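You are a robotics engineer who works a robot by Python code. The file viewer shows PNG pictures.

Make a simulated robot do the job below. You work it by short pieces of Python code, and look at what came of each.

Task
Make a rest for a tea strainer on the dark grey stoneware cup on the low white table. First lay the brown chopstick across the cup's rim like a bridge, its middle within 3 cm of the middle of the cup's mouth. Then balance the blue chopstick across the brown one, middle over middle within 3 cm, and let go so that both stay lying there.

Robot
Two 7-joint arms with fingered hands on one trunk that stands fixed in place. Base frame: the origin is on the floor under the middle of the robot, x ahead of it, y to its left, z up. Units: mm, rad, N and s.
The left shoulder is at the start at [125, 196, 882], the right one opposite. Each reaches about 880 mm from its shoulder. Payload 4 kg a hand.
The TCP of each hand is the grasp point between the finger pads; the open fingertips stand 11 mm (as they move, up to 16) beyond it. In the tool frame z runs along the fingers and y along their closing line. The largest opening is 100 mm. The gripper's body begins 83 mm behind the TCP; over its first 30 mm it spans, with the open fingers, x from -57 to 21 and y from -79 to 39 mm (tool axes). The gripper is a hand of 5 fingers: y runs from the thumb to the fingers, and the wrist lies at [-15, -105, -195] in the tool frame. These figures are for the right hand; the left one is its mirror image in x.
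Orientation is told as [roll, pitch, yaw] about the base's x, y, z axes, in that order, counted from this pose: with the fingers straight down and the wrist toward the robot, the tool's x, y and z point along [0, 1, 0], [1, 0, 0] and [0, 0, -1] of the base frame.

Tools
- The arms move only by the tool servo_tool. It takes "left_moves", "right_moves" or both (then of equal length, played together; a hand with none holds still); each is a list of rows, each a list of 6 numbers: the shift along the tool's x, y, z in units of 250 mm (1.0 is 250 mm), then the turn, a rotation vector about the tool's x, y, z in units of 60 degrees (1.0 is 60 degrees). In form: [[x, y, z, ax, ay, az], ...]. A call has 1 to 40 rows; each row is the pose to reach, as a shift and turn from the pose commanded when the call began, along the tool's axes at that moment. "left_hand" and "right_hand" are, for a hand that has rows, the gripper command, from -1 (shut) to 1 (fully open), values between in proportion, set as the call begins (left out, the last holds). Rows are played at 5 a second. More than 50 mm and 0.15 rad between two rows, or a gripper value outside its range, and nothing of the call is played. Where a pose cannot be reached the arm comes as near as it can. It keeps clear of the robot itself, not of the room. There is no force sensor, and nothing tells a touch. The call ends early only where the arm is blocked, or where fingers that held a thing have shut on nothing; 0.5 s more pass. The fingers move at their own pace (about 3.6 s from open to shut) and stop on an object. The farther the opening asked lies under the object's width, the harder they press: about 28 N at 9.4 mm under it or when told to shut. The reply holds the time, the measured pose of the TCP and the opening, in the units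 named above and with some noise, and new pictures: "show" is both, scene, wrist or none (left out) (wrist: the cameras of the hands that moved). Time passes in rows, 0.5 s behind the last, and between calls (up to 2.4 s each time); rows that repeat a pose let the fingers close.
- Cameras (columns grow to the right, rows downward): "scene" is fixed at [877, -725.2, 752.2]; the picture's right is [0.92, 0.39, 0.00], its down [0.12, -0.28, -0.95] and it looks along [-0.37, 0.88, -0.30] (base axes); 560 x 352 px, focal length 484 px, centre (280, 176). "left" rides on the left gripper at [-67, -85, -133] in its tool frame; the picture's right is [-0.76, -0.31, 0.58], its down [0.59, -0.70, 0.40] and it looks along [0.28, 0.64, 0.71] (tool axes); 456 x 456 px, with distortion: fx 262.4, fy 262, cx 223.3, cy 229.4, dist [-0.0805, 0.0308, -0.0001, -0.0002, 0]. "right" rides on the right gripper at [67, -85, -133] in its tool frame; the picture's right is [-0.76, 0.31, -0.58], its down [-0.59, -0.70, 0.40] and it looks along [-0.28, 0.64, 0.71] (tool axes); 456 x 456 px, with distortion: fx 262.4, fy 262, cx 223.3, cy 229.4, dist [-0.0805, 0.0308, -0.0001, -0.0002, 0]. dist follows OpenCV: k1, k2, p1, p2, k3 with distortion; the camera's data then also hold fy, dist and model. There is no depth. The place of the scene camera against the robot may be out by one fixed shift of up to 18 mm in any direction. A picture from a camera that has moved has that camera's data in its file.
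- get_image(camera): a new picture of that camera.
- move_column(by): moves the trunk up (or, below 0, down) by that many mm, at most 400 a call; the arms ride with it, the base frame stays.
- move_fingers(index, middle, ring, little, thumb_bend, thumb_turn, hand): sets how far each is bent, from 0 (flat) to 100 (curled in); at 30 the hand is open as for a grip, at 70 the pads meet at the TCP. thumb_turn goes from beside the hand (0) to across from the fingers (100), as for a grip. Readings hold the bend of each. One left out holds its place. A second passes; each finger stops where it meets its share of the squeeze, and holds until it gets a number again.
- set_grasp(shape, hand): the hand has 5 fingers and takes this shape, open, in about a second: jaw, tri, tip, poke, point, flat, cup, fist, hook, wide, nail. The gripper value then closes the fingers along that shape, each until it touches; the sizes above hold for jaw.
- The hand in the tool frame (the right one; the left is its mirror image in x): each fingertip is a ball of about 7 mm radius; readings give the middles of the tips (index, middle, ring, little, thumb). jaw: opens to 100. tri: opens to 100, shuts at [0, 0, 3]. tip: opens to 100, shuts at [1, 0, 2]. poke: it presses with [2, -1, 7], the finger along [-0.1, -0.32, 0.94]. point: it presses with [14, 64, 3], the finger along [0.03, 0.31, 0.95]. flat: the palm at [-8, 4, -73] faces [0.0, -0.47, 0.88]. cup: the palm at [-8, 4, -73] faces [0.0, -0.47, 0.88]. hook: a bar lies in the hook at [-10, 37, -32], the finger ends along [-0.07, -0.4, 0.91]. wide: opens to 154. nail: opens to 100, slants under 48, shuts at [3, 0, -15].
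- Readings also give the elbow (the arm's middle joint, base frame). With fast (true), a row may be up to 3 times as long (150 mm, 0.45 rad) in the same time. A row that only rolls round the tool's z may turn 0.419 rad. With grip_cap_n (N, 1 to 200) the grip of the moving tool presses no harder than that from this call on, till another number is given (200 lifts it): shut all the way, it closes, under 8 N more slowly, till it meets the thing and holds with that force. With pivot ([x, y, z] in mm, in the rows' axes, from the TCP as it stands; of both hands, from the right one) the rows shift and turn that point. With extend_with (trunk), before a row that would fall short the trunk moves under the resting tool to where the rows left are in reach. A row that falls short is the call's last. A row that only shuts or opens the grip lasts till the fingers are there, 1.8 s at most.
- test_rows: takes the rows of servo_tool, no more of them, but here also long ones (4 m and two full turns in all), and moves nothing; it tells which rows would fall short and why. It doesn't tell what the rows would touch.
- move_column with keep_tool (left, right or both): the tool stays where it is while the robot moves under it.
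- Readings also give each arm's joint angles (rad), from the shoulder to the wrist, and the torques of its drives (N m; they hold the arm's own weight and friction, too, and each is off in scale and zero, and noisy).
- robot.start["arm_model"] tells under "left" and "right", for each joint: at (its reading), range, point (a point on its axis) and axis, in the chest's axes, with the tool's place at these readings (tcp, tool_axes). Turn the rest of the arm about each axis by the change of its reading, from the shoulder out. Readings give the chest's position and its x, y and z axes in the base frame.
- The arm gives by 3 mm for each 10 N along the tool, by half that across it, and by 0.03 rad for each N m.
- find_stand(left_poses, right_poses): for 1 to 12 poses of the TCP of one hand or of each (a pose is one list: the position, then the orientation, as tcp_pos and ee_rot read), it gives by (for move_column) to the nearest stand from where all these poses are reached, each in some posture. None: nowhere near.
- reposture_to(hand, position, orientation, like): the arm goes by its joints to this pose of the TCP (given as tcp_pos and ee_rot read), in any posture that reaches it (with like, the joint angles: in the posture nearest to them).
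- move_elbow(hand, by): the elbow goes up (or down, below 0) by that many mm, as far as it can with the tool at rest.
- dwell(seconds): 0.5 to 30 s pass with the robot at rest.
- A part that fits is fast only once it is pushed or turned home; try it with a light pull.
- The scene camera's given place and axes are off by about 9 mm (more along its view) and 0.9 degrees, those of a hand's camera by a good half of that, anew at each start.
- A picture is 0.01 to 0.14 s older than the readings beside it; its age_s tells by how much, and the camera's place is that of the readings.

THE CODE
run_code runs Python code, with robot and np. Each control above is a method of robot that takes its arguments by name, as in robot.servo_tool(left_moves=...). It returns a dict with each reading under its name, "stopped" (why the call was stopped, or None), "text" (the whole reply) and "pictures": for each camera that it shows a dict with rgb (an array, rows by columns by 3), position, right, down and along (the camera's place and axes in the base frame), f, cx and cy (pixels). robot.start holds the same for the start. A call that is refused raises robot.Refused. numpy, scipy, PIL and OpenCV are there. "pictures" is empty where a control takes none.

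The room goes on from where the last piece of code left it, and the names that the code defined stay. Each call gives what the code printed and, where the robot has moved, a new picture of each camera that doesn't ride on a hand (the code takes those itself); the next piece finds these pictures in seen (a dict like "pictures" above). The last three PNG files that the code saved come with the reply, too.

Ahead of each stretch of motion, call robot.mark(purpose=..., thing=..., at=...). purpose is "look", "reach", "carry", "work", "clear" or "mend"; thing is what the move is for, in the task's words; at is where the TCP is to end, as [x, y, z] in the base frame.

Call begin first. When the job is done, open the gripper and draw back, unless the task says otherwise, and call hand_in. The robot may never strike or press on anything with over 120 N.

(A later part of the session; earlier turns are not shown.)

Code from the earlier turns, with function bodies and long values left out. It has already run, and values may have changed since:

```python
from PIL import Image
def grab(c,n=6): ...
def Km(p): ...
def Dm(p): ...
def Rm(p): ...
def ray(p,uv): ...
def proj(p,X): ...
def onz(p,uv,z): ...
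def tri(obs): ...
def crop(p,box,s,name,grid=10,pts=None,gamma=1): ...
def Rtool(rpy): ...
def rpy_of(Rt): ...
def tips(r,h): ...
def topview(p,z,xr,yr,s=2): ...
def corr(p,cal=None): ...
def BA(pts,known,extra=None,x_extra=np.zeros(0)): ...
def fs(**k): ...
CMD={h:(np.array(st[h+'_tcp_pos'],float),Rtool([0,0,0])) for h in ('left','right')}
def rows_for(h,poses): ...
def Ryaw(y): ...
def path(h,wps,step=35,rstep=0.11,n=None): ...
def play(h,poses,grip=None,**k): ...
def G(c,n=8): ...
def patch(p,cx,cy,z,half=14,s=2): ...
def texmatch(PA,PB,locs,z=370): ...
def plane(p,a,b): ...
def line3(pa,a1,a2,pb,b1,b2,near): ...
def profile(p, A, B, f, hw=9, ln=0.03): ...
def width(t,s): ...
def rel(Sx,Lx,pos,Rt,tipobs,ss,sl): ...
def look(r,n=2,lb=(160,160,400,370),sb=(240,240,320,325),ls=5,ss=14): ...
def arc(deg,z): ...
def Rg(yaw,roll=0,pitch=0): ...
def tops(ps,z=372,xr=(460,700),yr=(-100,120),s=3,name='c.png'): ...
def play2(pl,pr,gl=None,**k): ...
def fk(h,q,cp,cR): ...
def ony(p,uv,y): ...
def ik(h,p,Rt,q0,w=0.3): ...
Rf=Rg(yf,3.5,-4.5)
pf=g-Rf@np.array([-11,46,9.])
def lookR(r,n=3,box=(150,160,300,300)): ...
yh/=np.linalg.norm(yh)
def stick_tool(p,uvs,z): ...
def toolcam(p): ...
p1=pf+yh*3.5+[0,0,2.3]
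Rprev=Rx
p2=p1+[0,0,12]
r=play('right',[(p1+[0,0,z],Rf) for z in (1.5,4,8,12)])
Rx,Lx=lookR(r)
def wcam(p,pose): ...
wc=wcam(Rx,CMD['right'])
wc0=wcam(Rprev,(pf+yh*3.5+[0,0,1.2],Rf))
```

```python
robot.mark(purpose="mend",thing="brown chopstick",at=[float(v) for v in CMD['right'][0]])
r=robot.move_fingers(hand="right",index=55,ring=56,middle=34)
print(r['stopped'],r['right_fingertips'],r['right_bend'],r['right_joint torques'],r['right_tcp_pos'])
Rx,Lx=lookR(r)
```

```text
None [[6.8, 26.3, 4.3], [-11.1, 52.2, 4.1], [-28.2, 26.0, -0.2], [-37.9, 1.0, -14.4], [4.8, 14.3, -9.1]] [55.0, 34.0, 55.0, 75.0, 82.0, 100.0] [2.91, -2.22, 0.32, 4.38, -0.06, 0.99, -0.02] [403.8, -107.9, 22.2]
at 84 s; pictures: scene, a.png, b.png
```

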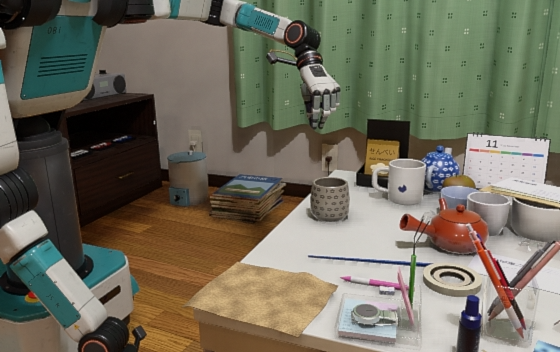

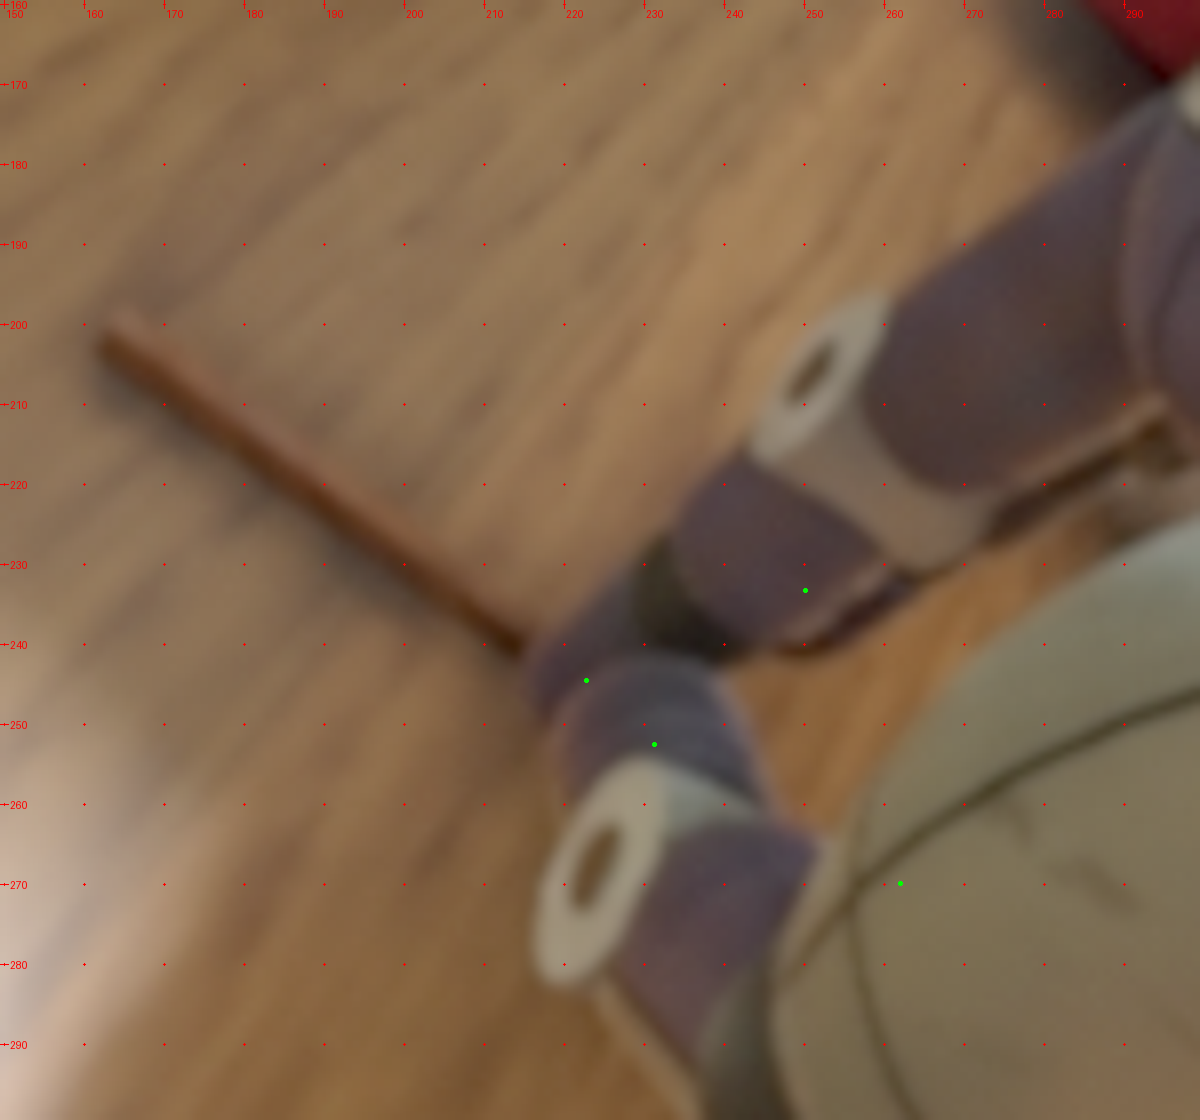

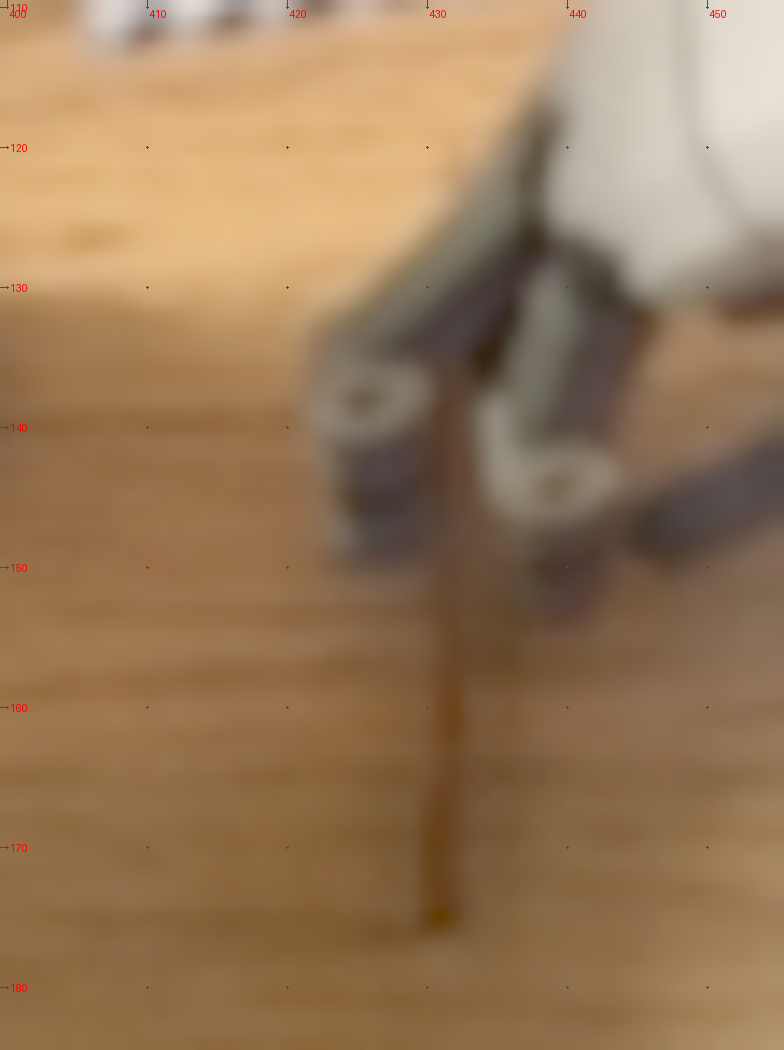

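```python
print(onz(wc,(316,314.5),2).round(1))
Rf2=Rg(3.5,6.9,-6.6); print(Rf2.round(3))
mid_t=np.array([-11.1,52.2,4.05])
pg=np.array([458.5,-112.3,7.1])-Rf2@mid_t
print(pg, (pg+np.array([[6.2,35.5,4.2],[-27.5,35.5,0.15],[6.8,26.3,4.3],[-28.2,26,-.2]])@Rf2.T).round(1))
robot.mark(purpose="mend",thing="brown chopstick",at=[float(v) for v in pg])
r=play('right',[(pg+[0,0,z],Rf2) for z in (11,7,3.5,1)])
print(tips(r,'right').round(1))
Rx,Lx=lookR(r)
```

```text
[ 454.4 -211.6    2. ]
[[-0.074  0.992  0.107]
 [ 0.99   0.061  0.127]
 [ 0.119  0.115 -0.986]]
[ 405.48538538 -104.98977746    6.41898344] [[ 440.7  -96.2    7.1]
 [ 442.7 -130.     7.1]
 [ 431.5  -96.1    6. ]
 [ 433.3 -131.4    6.2]]
t 84.8 stopped None pos [406.4, -105.5, 7.6] rot [0.117, -0.12, 0.06] gap 3.2 
 tips [[6.8, 26.3, 4.3], [-11.1, 52.2, 4.1], [-27.9, 24.2, 0.4], [-37.9, 1.0, -14.4], [4.8, 14.3, -9.1]] bend [55.0, 34.0, 56.0, 75.0, 82.0, 100.0] 
 q [0.375, -0.038, -0.12, 0.59, -0.075, 0.255, 0.152] tau [3.29, -2.63, 0.31, 2.85, -0.13, 0.79, -0.01] elbow [153.4, -177.6, 475.5] chest [130.4, 0.6, 827.1]
[[ 432.4  -96.7    7.3]
 [ 459.4 -112.9    8.5]
 [ 432.5 -131.6    6.9]
 [ 408.6 -144.8   17.5]
 [ 419.2 -101.    18.8]]
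at 85 s; pictures: scene, a.png, b.png
```

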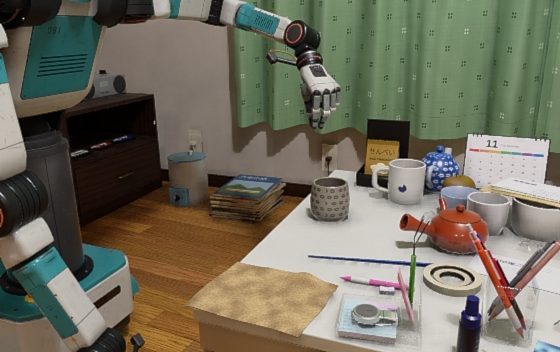

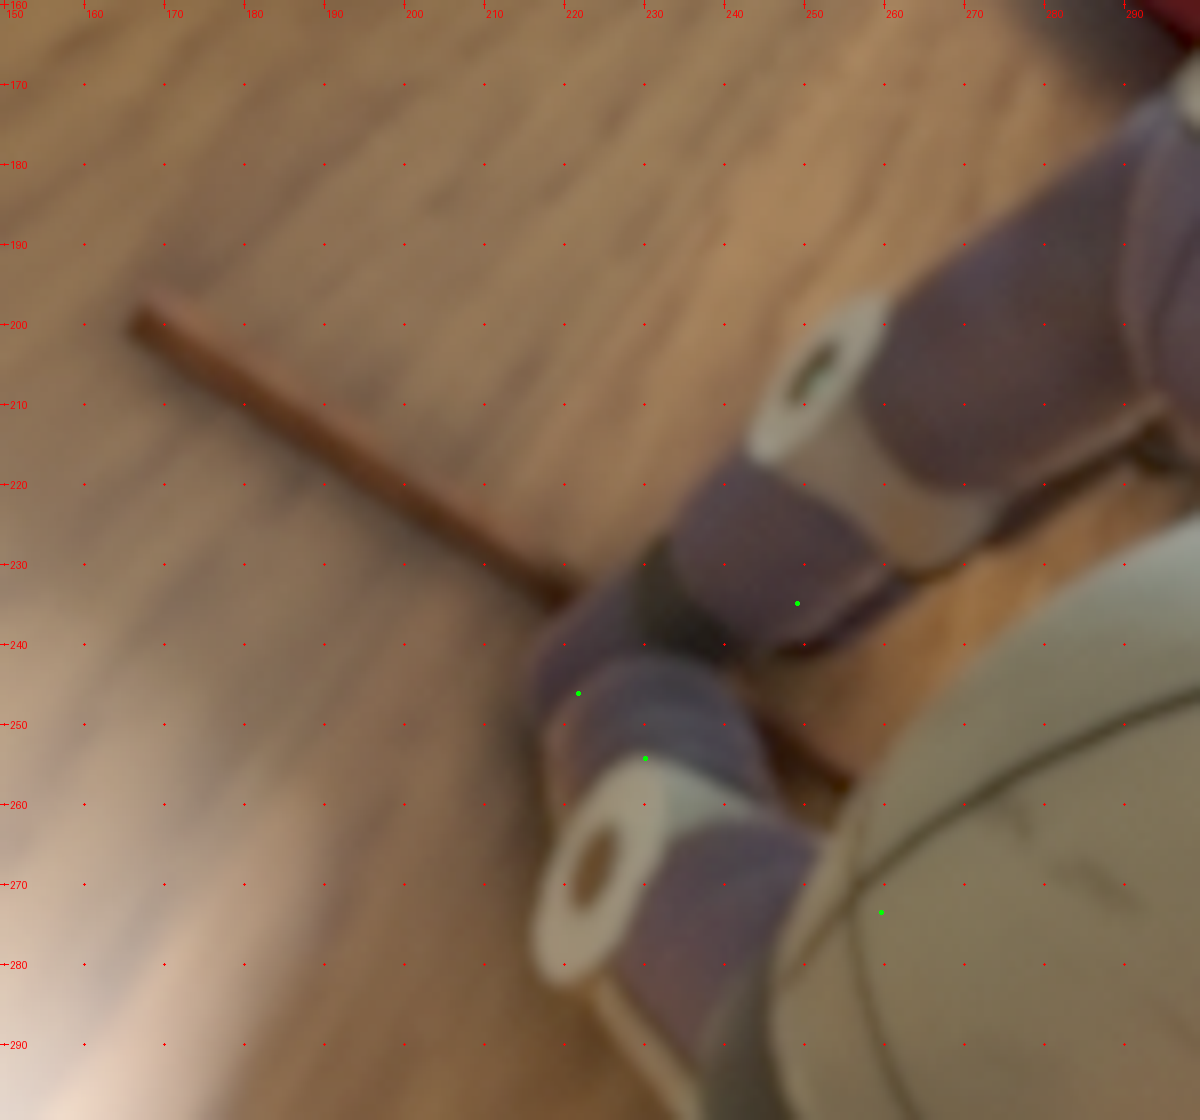

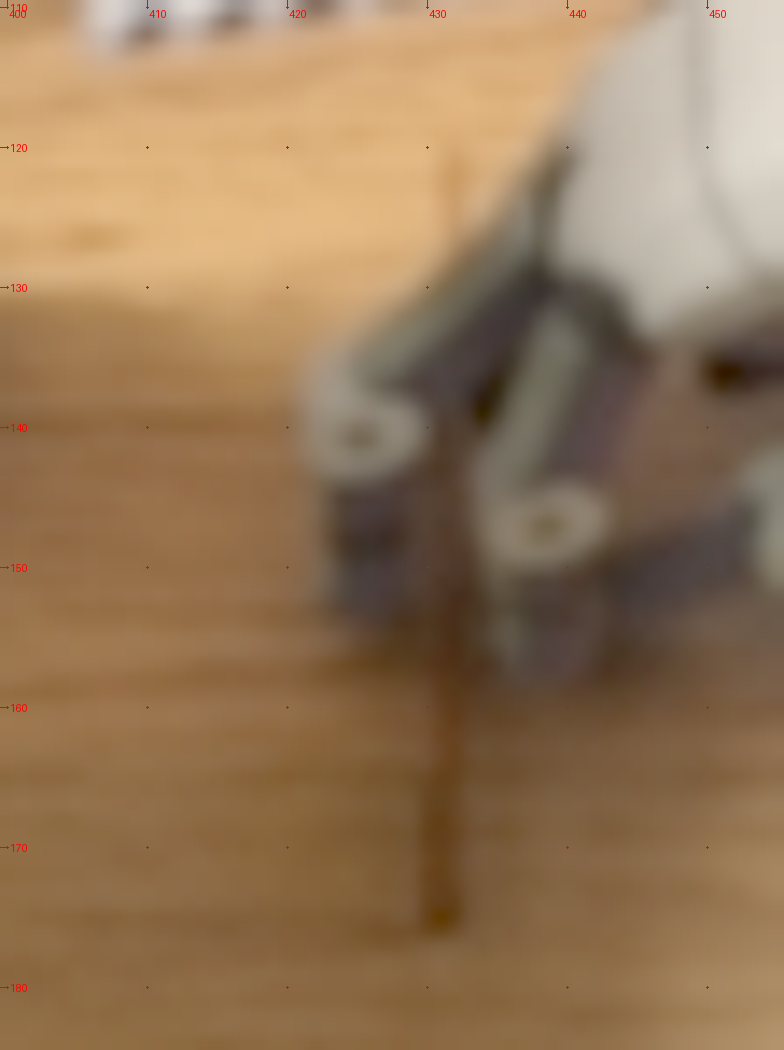

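```python
def fing(h,**k):
    r=robot.move_fingers(hand=h,**k)
    print('t',r['t'],r['stopped'],r[h+'_fingertips'],r[h+'_bend'],'tau',r[h+'_joint torques'],r[h+'_tcp_pos'],r[h+'_ee_rot'])
    return r
r=fing('right',index=49.5,ring=50)
Rm1=G('right',2); crop(Rm1,(150,160,300,300),8,'c.png',grid=10,gamma=.6)
r=play('right',[(pg+[0,0,-1.0],Rf2)])
print(tips(r,'right').round(1))
Rx,Lx=lookR(r)
```

```text
t 86.0 None [[6.0, 33.6, 4.2], [-11.1, 52.2, 4.1], [-27.7, 32.4, -0.6], [-37.9, 1.0, -14.4], [4.8, 14.3, -9.1]] [49.0, 34.0, 51.0, 75.0, 82.0, 100.0] tau [3.46, -1.48, 0.36, 3.67, -0.06, 0.92, 0.0] [405.4, -104.5, 7.6] [0.12, -0.117, 0.059]
t 86.5 stopped None pos [405.1, -106.0, 4.9] rot [0.115, -0.121, 0.059] gap 9.3 
 tips [[6.0, 33.6, 4.2], [-11.1, 52.2, 4.1], [-27.4, 31.1, 0.3], [-37.9, 1.0, -14.4], [4.8, 14.3, -9.1]] bend [49.0, 34.0, 51.0, 75.0, 82.0, 100.0] 
 q [0.386, -0.04, -0.119, 0.567, -0.077, 0.267, 0.152] tau [2.85, -2.62, 0.67, 2.87, -0.12, 0.81, -0.05] elbow [155.4, -176.4, 477.6] chest [130.5, 0.7, 827.0]
[[ 438.4  -97.6    5.5]
 [ 458.1 -113.4    5.9]
 [ 437.9 -131.3    5.2]
 [ 407.2 -145.2   14.9]
 [ 417.9 -101.5   16.1]]
at 87 s; pictures: scene, c.png, a.png, b.png
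```

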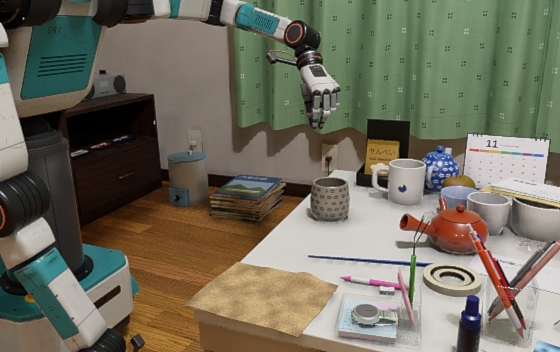

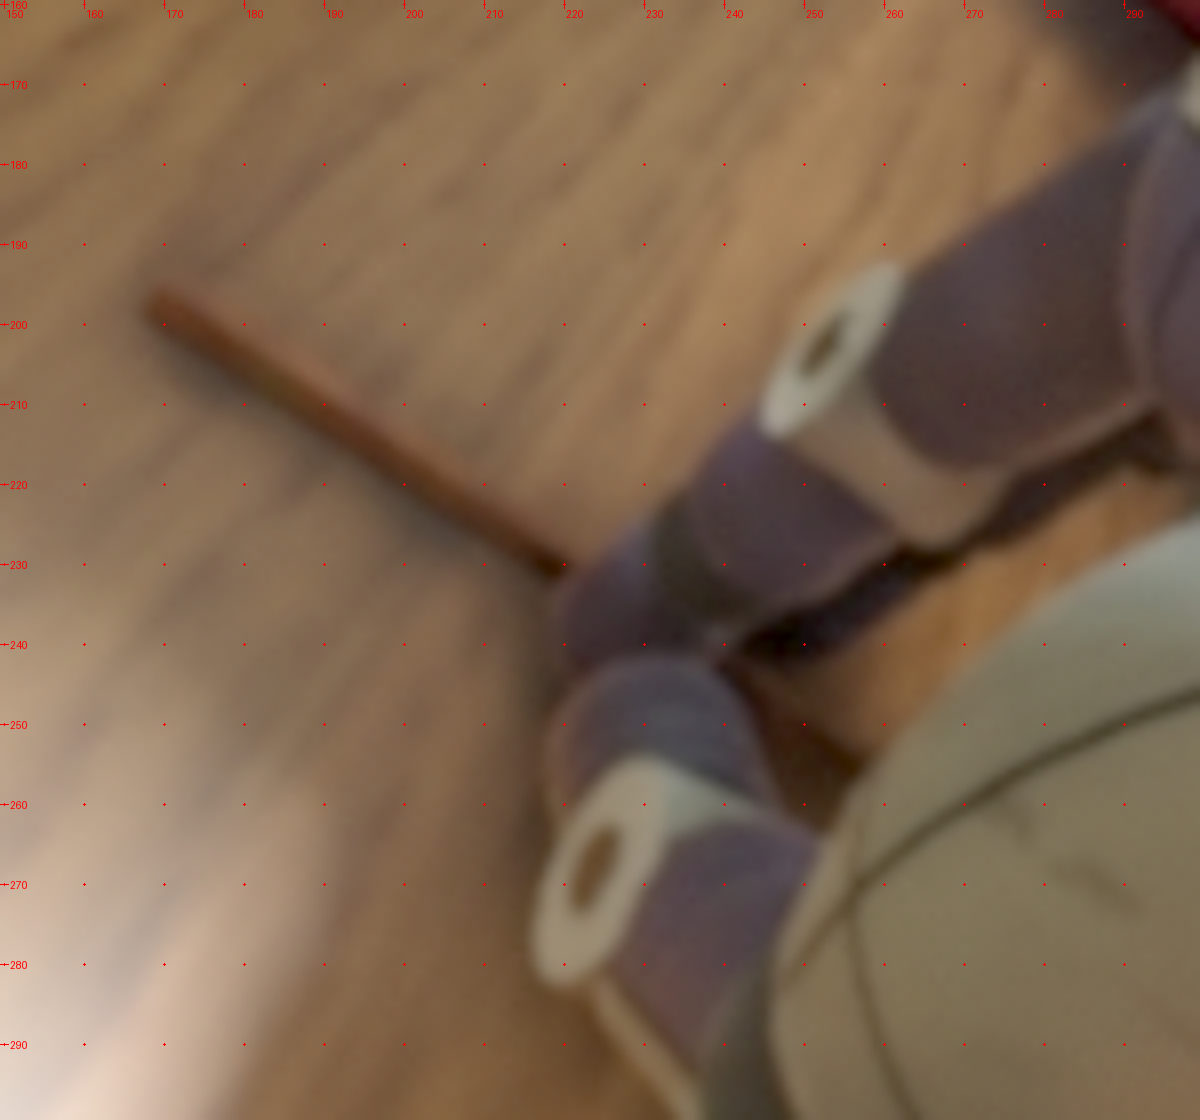

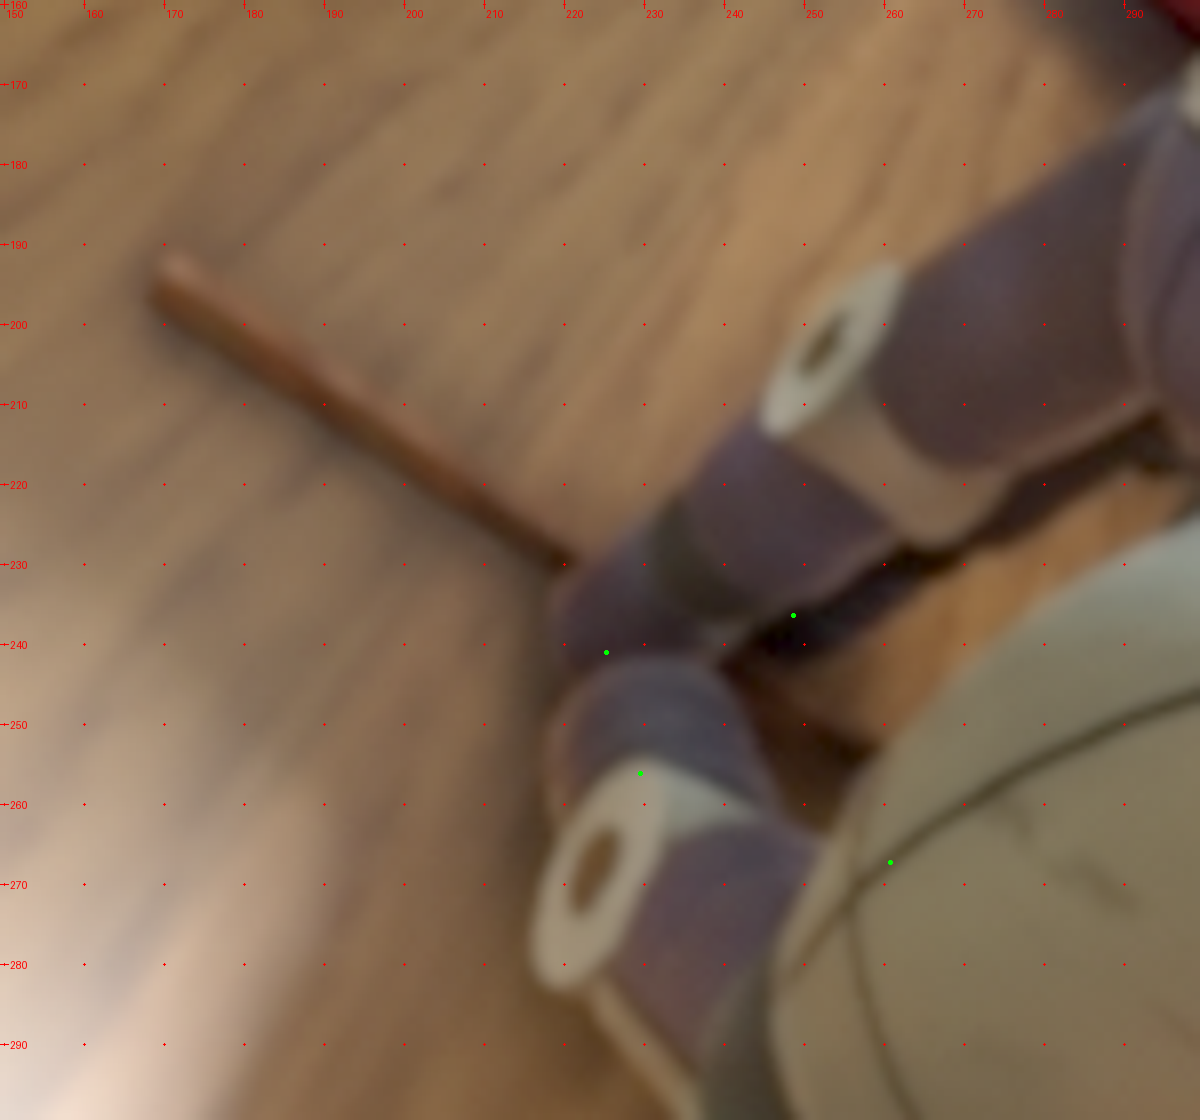

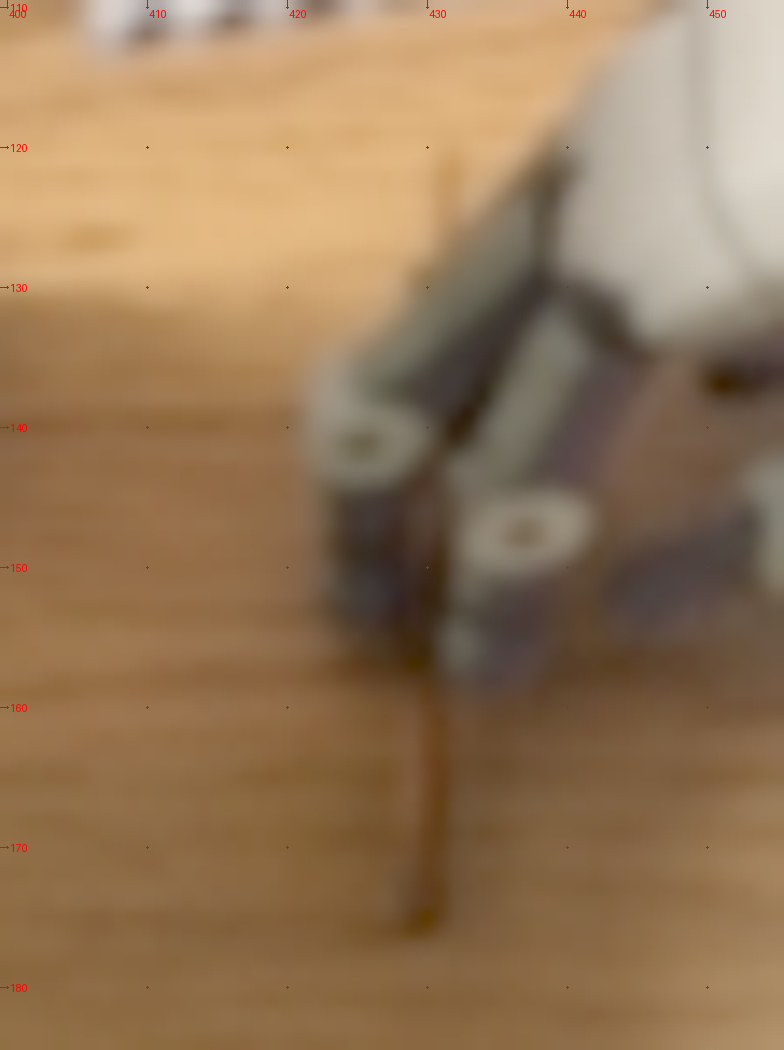

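```python
Rm2=Rx
r=fing('right',index=47.5,ring=47)
Rx,Lx=lookR(r)
def diffimg(a,b,box,s,name):
    x0,y0,x1,y1=box
    A=a['rgb'][y0:y1,x0:x1].astype(float);B=b['rgb'][y0:y1,x0:x1].astype(float)
    A/=A.mean();B/=B.mean()
    D=np.clip(128+(np.log(B+.05)-np.log(A+.05)).mean(2)*250,0,255).astype(np.uint8)
    Image.fromarray(D).resize(((x1-x0)*s,(y1-y0)*s),Image.BICUBIC).save(name)
diffimg(Rm2,Rx,(150,160,340,330),6,'c.png')
```

```text
t 87.6 None [[5.9, 36.0, 3.8], [-10.1, 53.8, 3.8], [-27.8, 33.8, -1.4], [-37.9, 1.0, -14.4], [4.8, 14.3, -9.1]] [47.0, 33.0, 50.0, 75.0, 82.0, 100.0] tau [3.91, -1.53, 0.45, 3.32, -0.09, 0.88, -0.01] [403.9, -105.3, 5.2] [0.116, -0.12, 0.059]
at 88 s; pictures: scene, a.png, b.png, c.png
```

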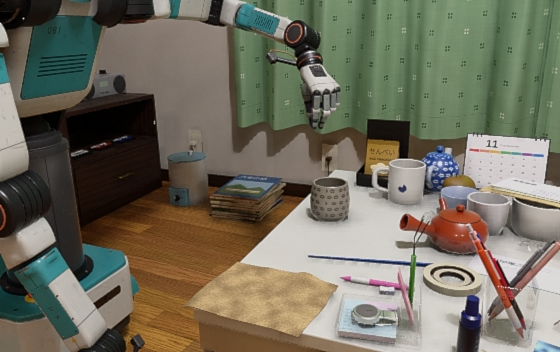

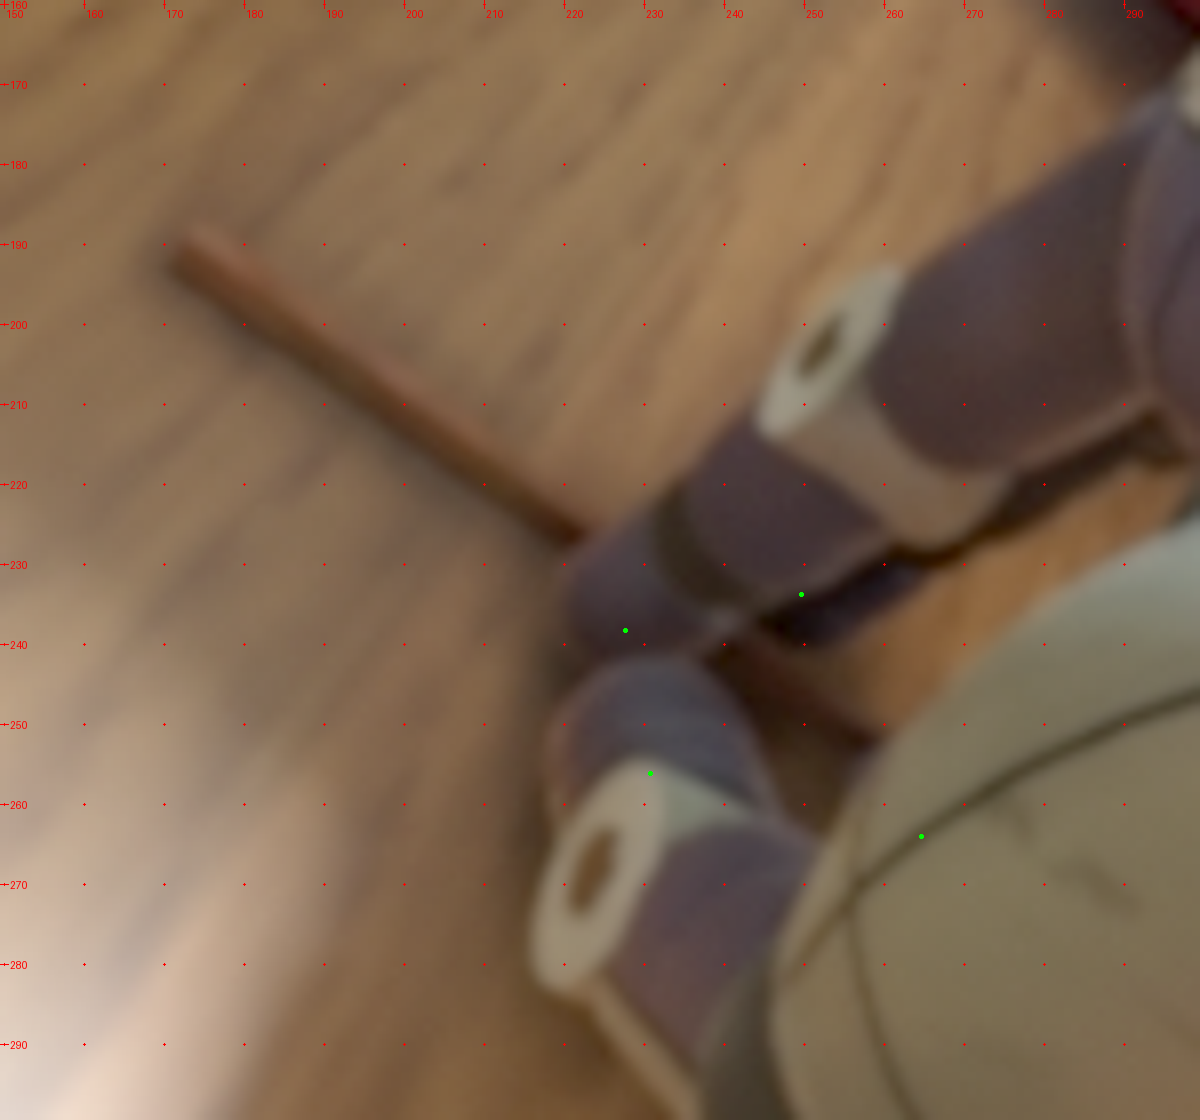

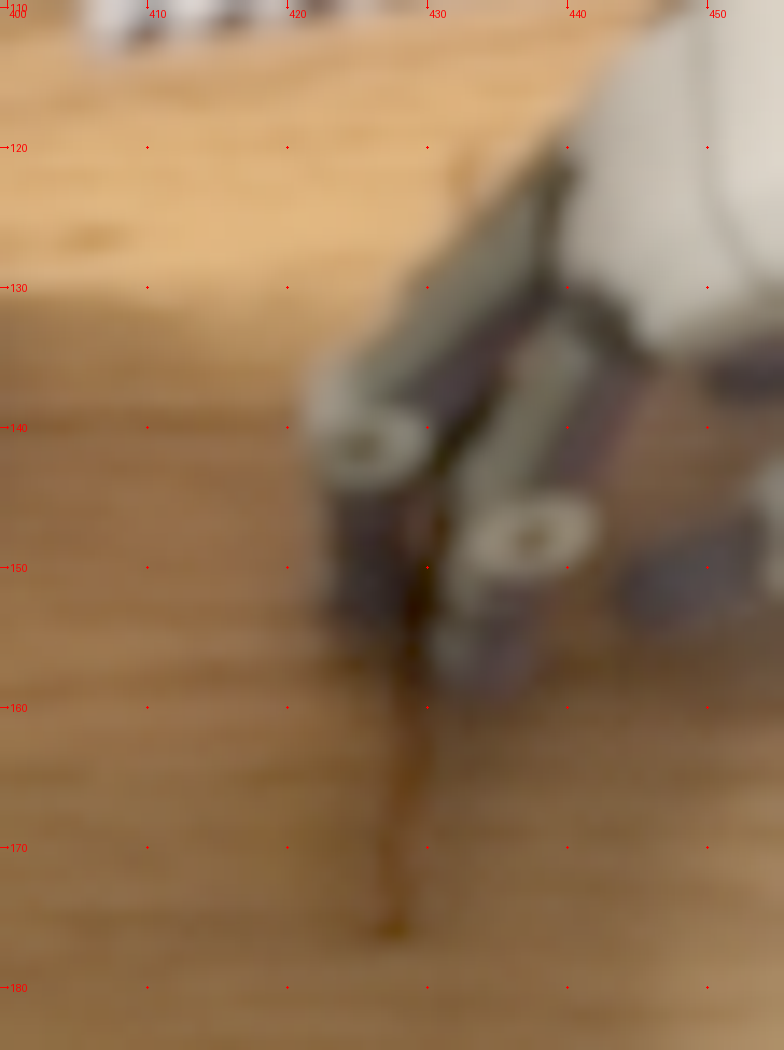

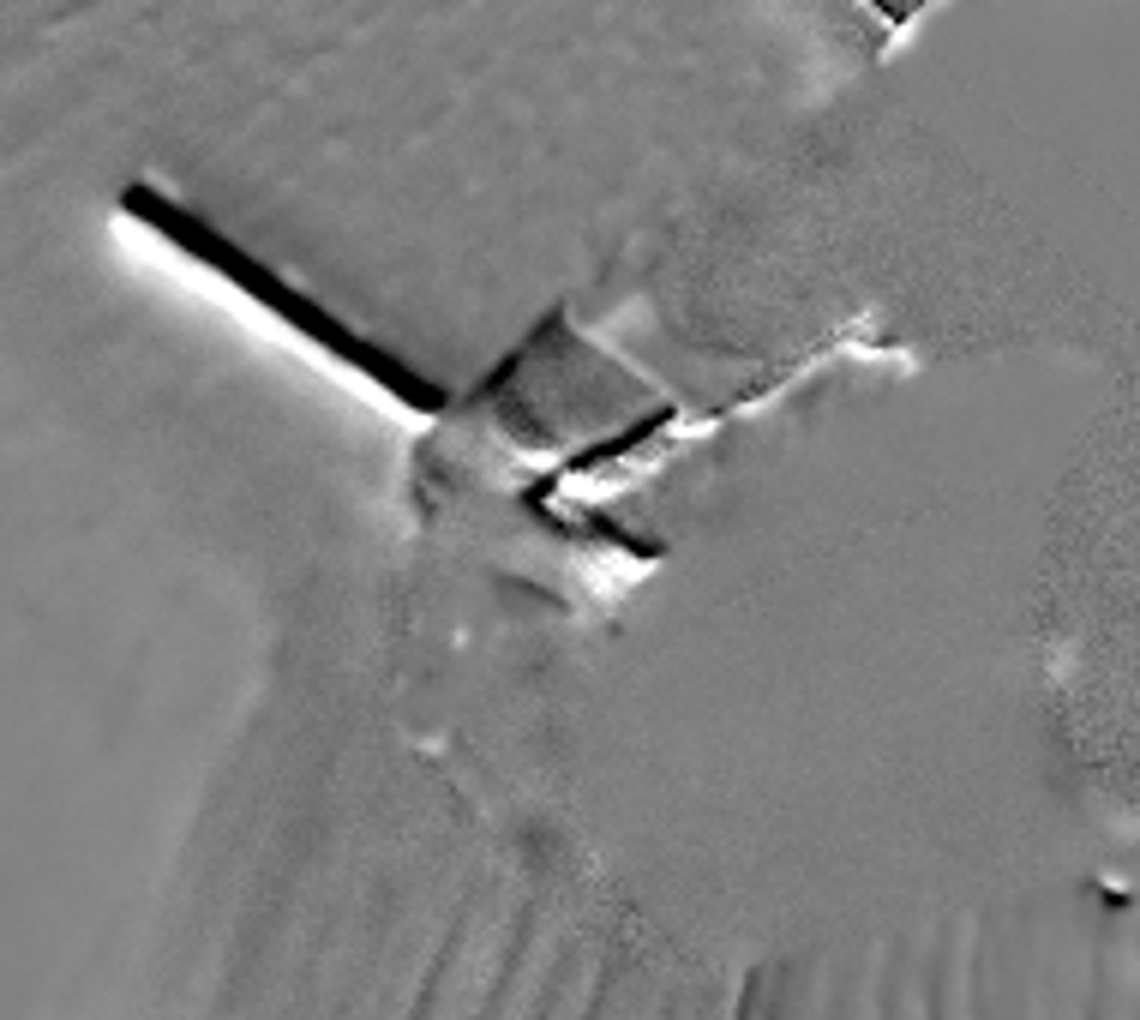

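```python
p2=pg+[0,0,12]
robot.mark(purpose="carry",thing="brown chopstick",at=[float(v) for v in p2])
R_hold0=Rx
r=play('right',[(pg+[0,0,z],Rf2) for z in (1,4,8,12)])
Rx,Lx=lookR(r,n=2)
diffimg(R_hold0,Rx,(150,160,340,330),6,'c.png')
```

```text
t 89.1 stopped None pos [405.6, -105.2, 16.8] rot [0.119, -0.118, 0.058] gap 12.9 
 tips [[6.4, 36.4, 4.3], [-10.1, 53.8, 3.8], [-27.3, 34.5, -0.4], [-37.9, 1.0, -14.4], [4.8, 14.3, -9.1]] bend [45.0, 33.0, 48.0, 75.0, 82.0, 100.0] 
 q [0.318, -0.028, -0.134, 0.719, -0.077, 0.178, 0.166] tau [2.58, -0.97, 0.18, 4.03, -0.07, 0.98, -0.08] elbow [132.2, -183.6, 477.0] chest [130.6, 0.6, 827.0]
at 89 s; pictures: scene, a.png, b.png, c.png
```

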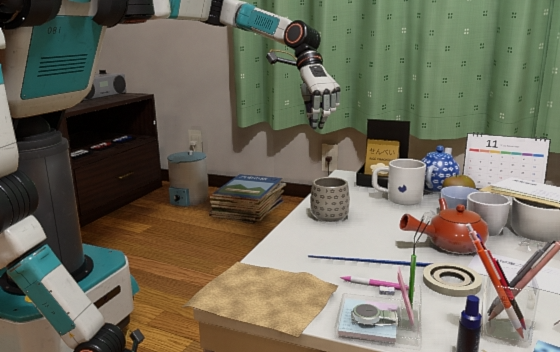

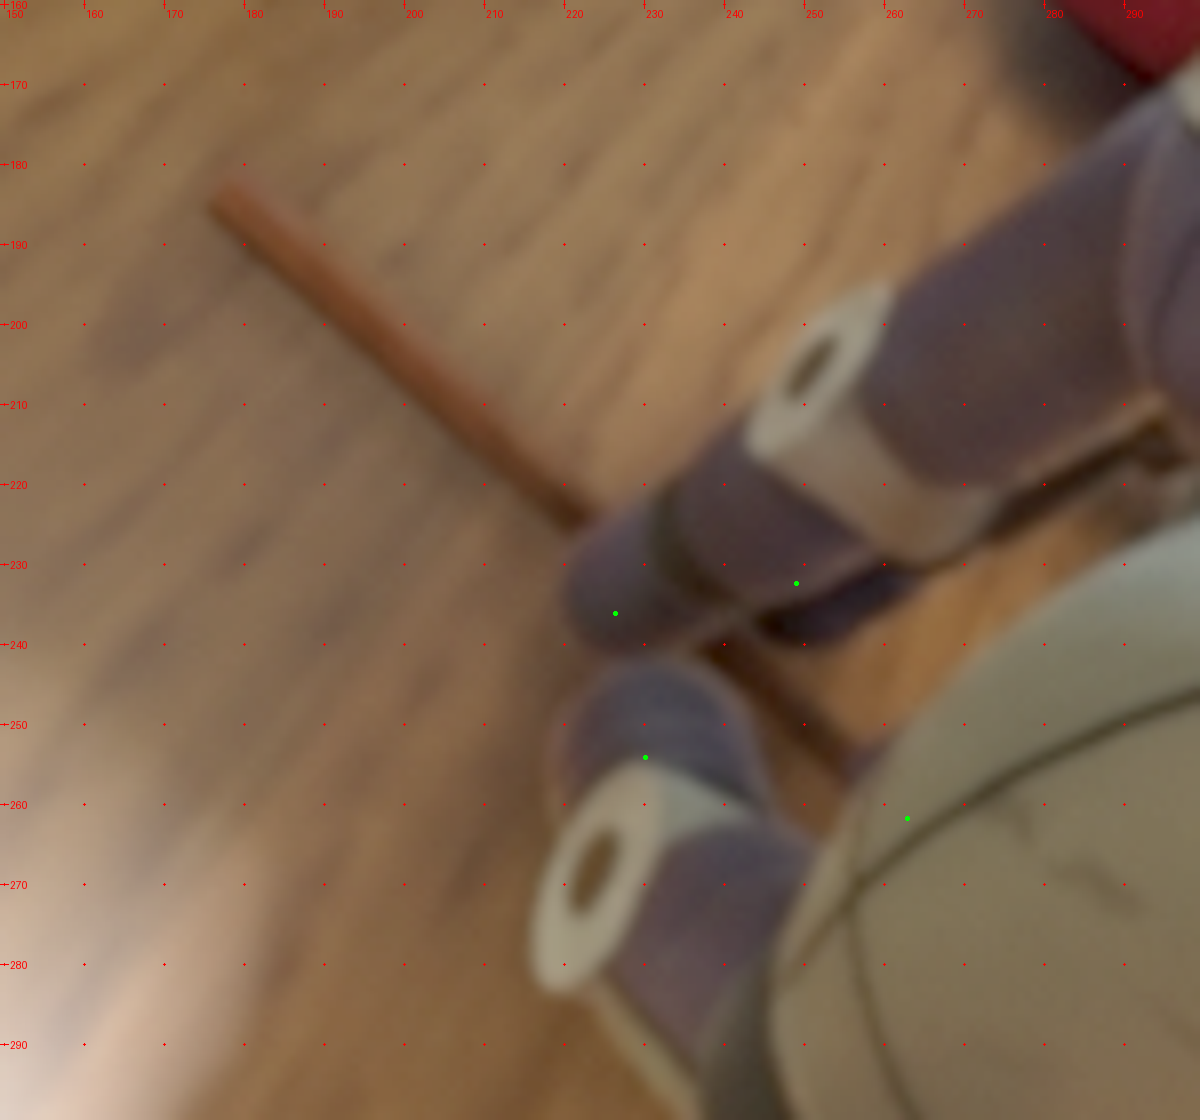

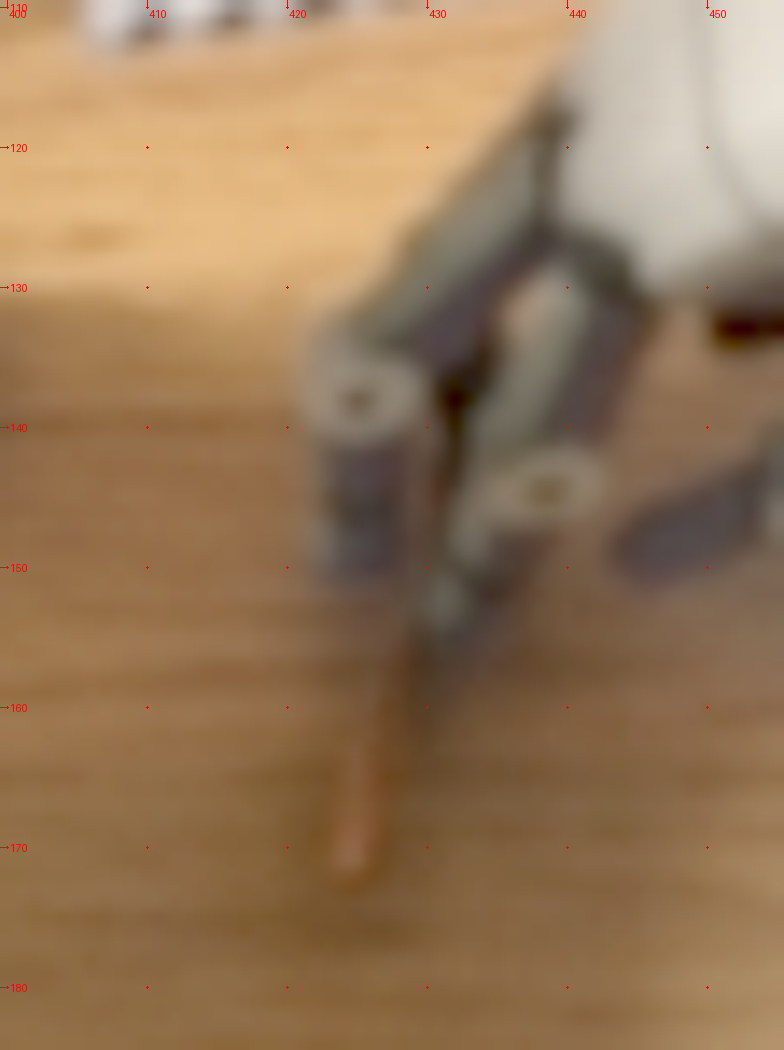

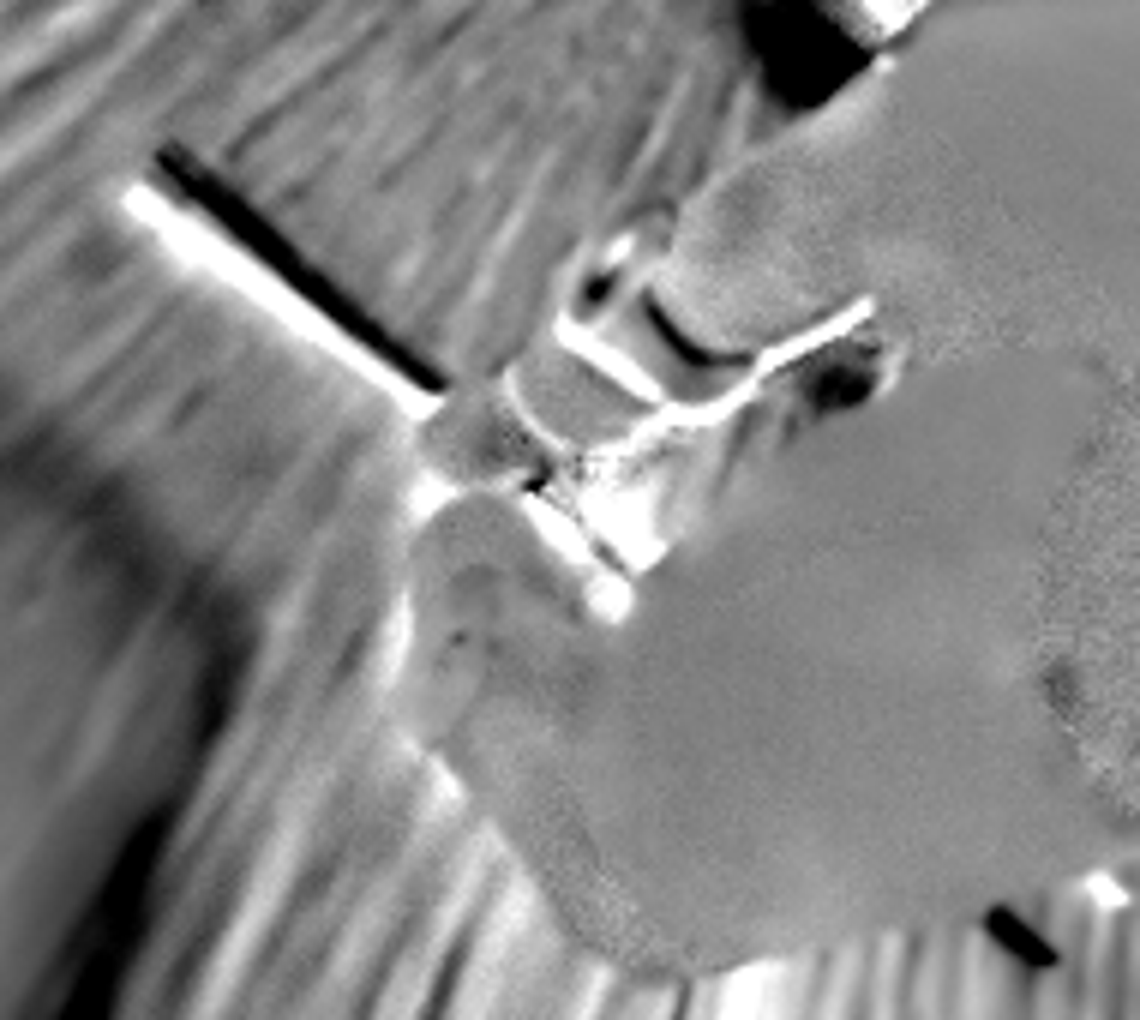

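```python
R_h1,L_h1=Rx,Lx
Rx=G('right',2); Lx=G('left',2)
crop(Rx,(150,160,340,330),6,'a.png',grid=10,gamma=.6)
crop(Lx,(400,100,456,185),12,'b.png',grid=10,gamma=.5)
diffimg(R_h1,Rx,(150,160,340,330),6,'c.png')
```

```text
at 89 s; pictures: a.png, b.png, c.png
```

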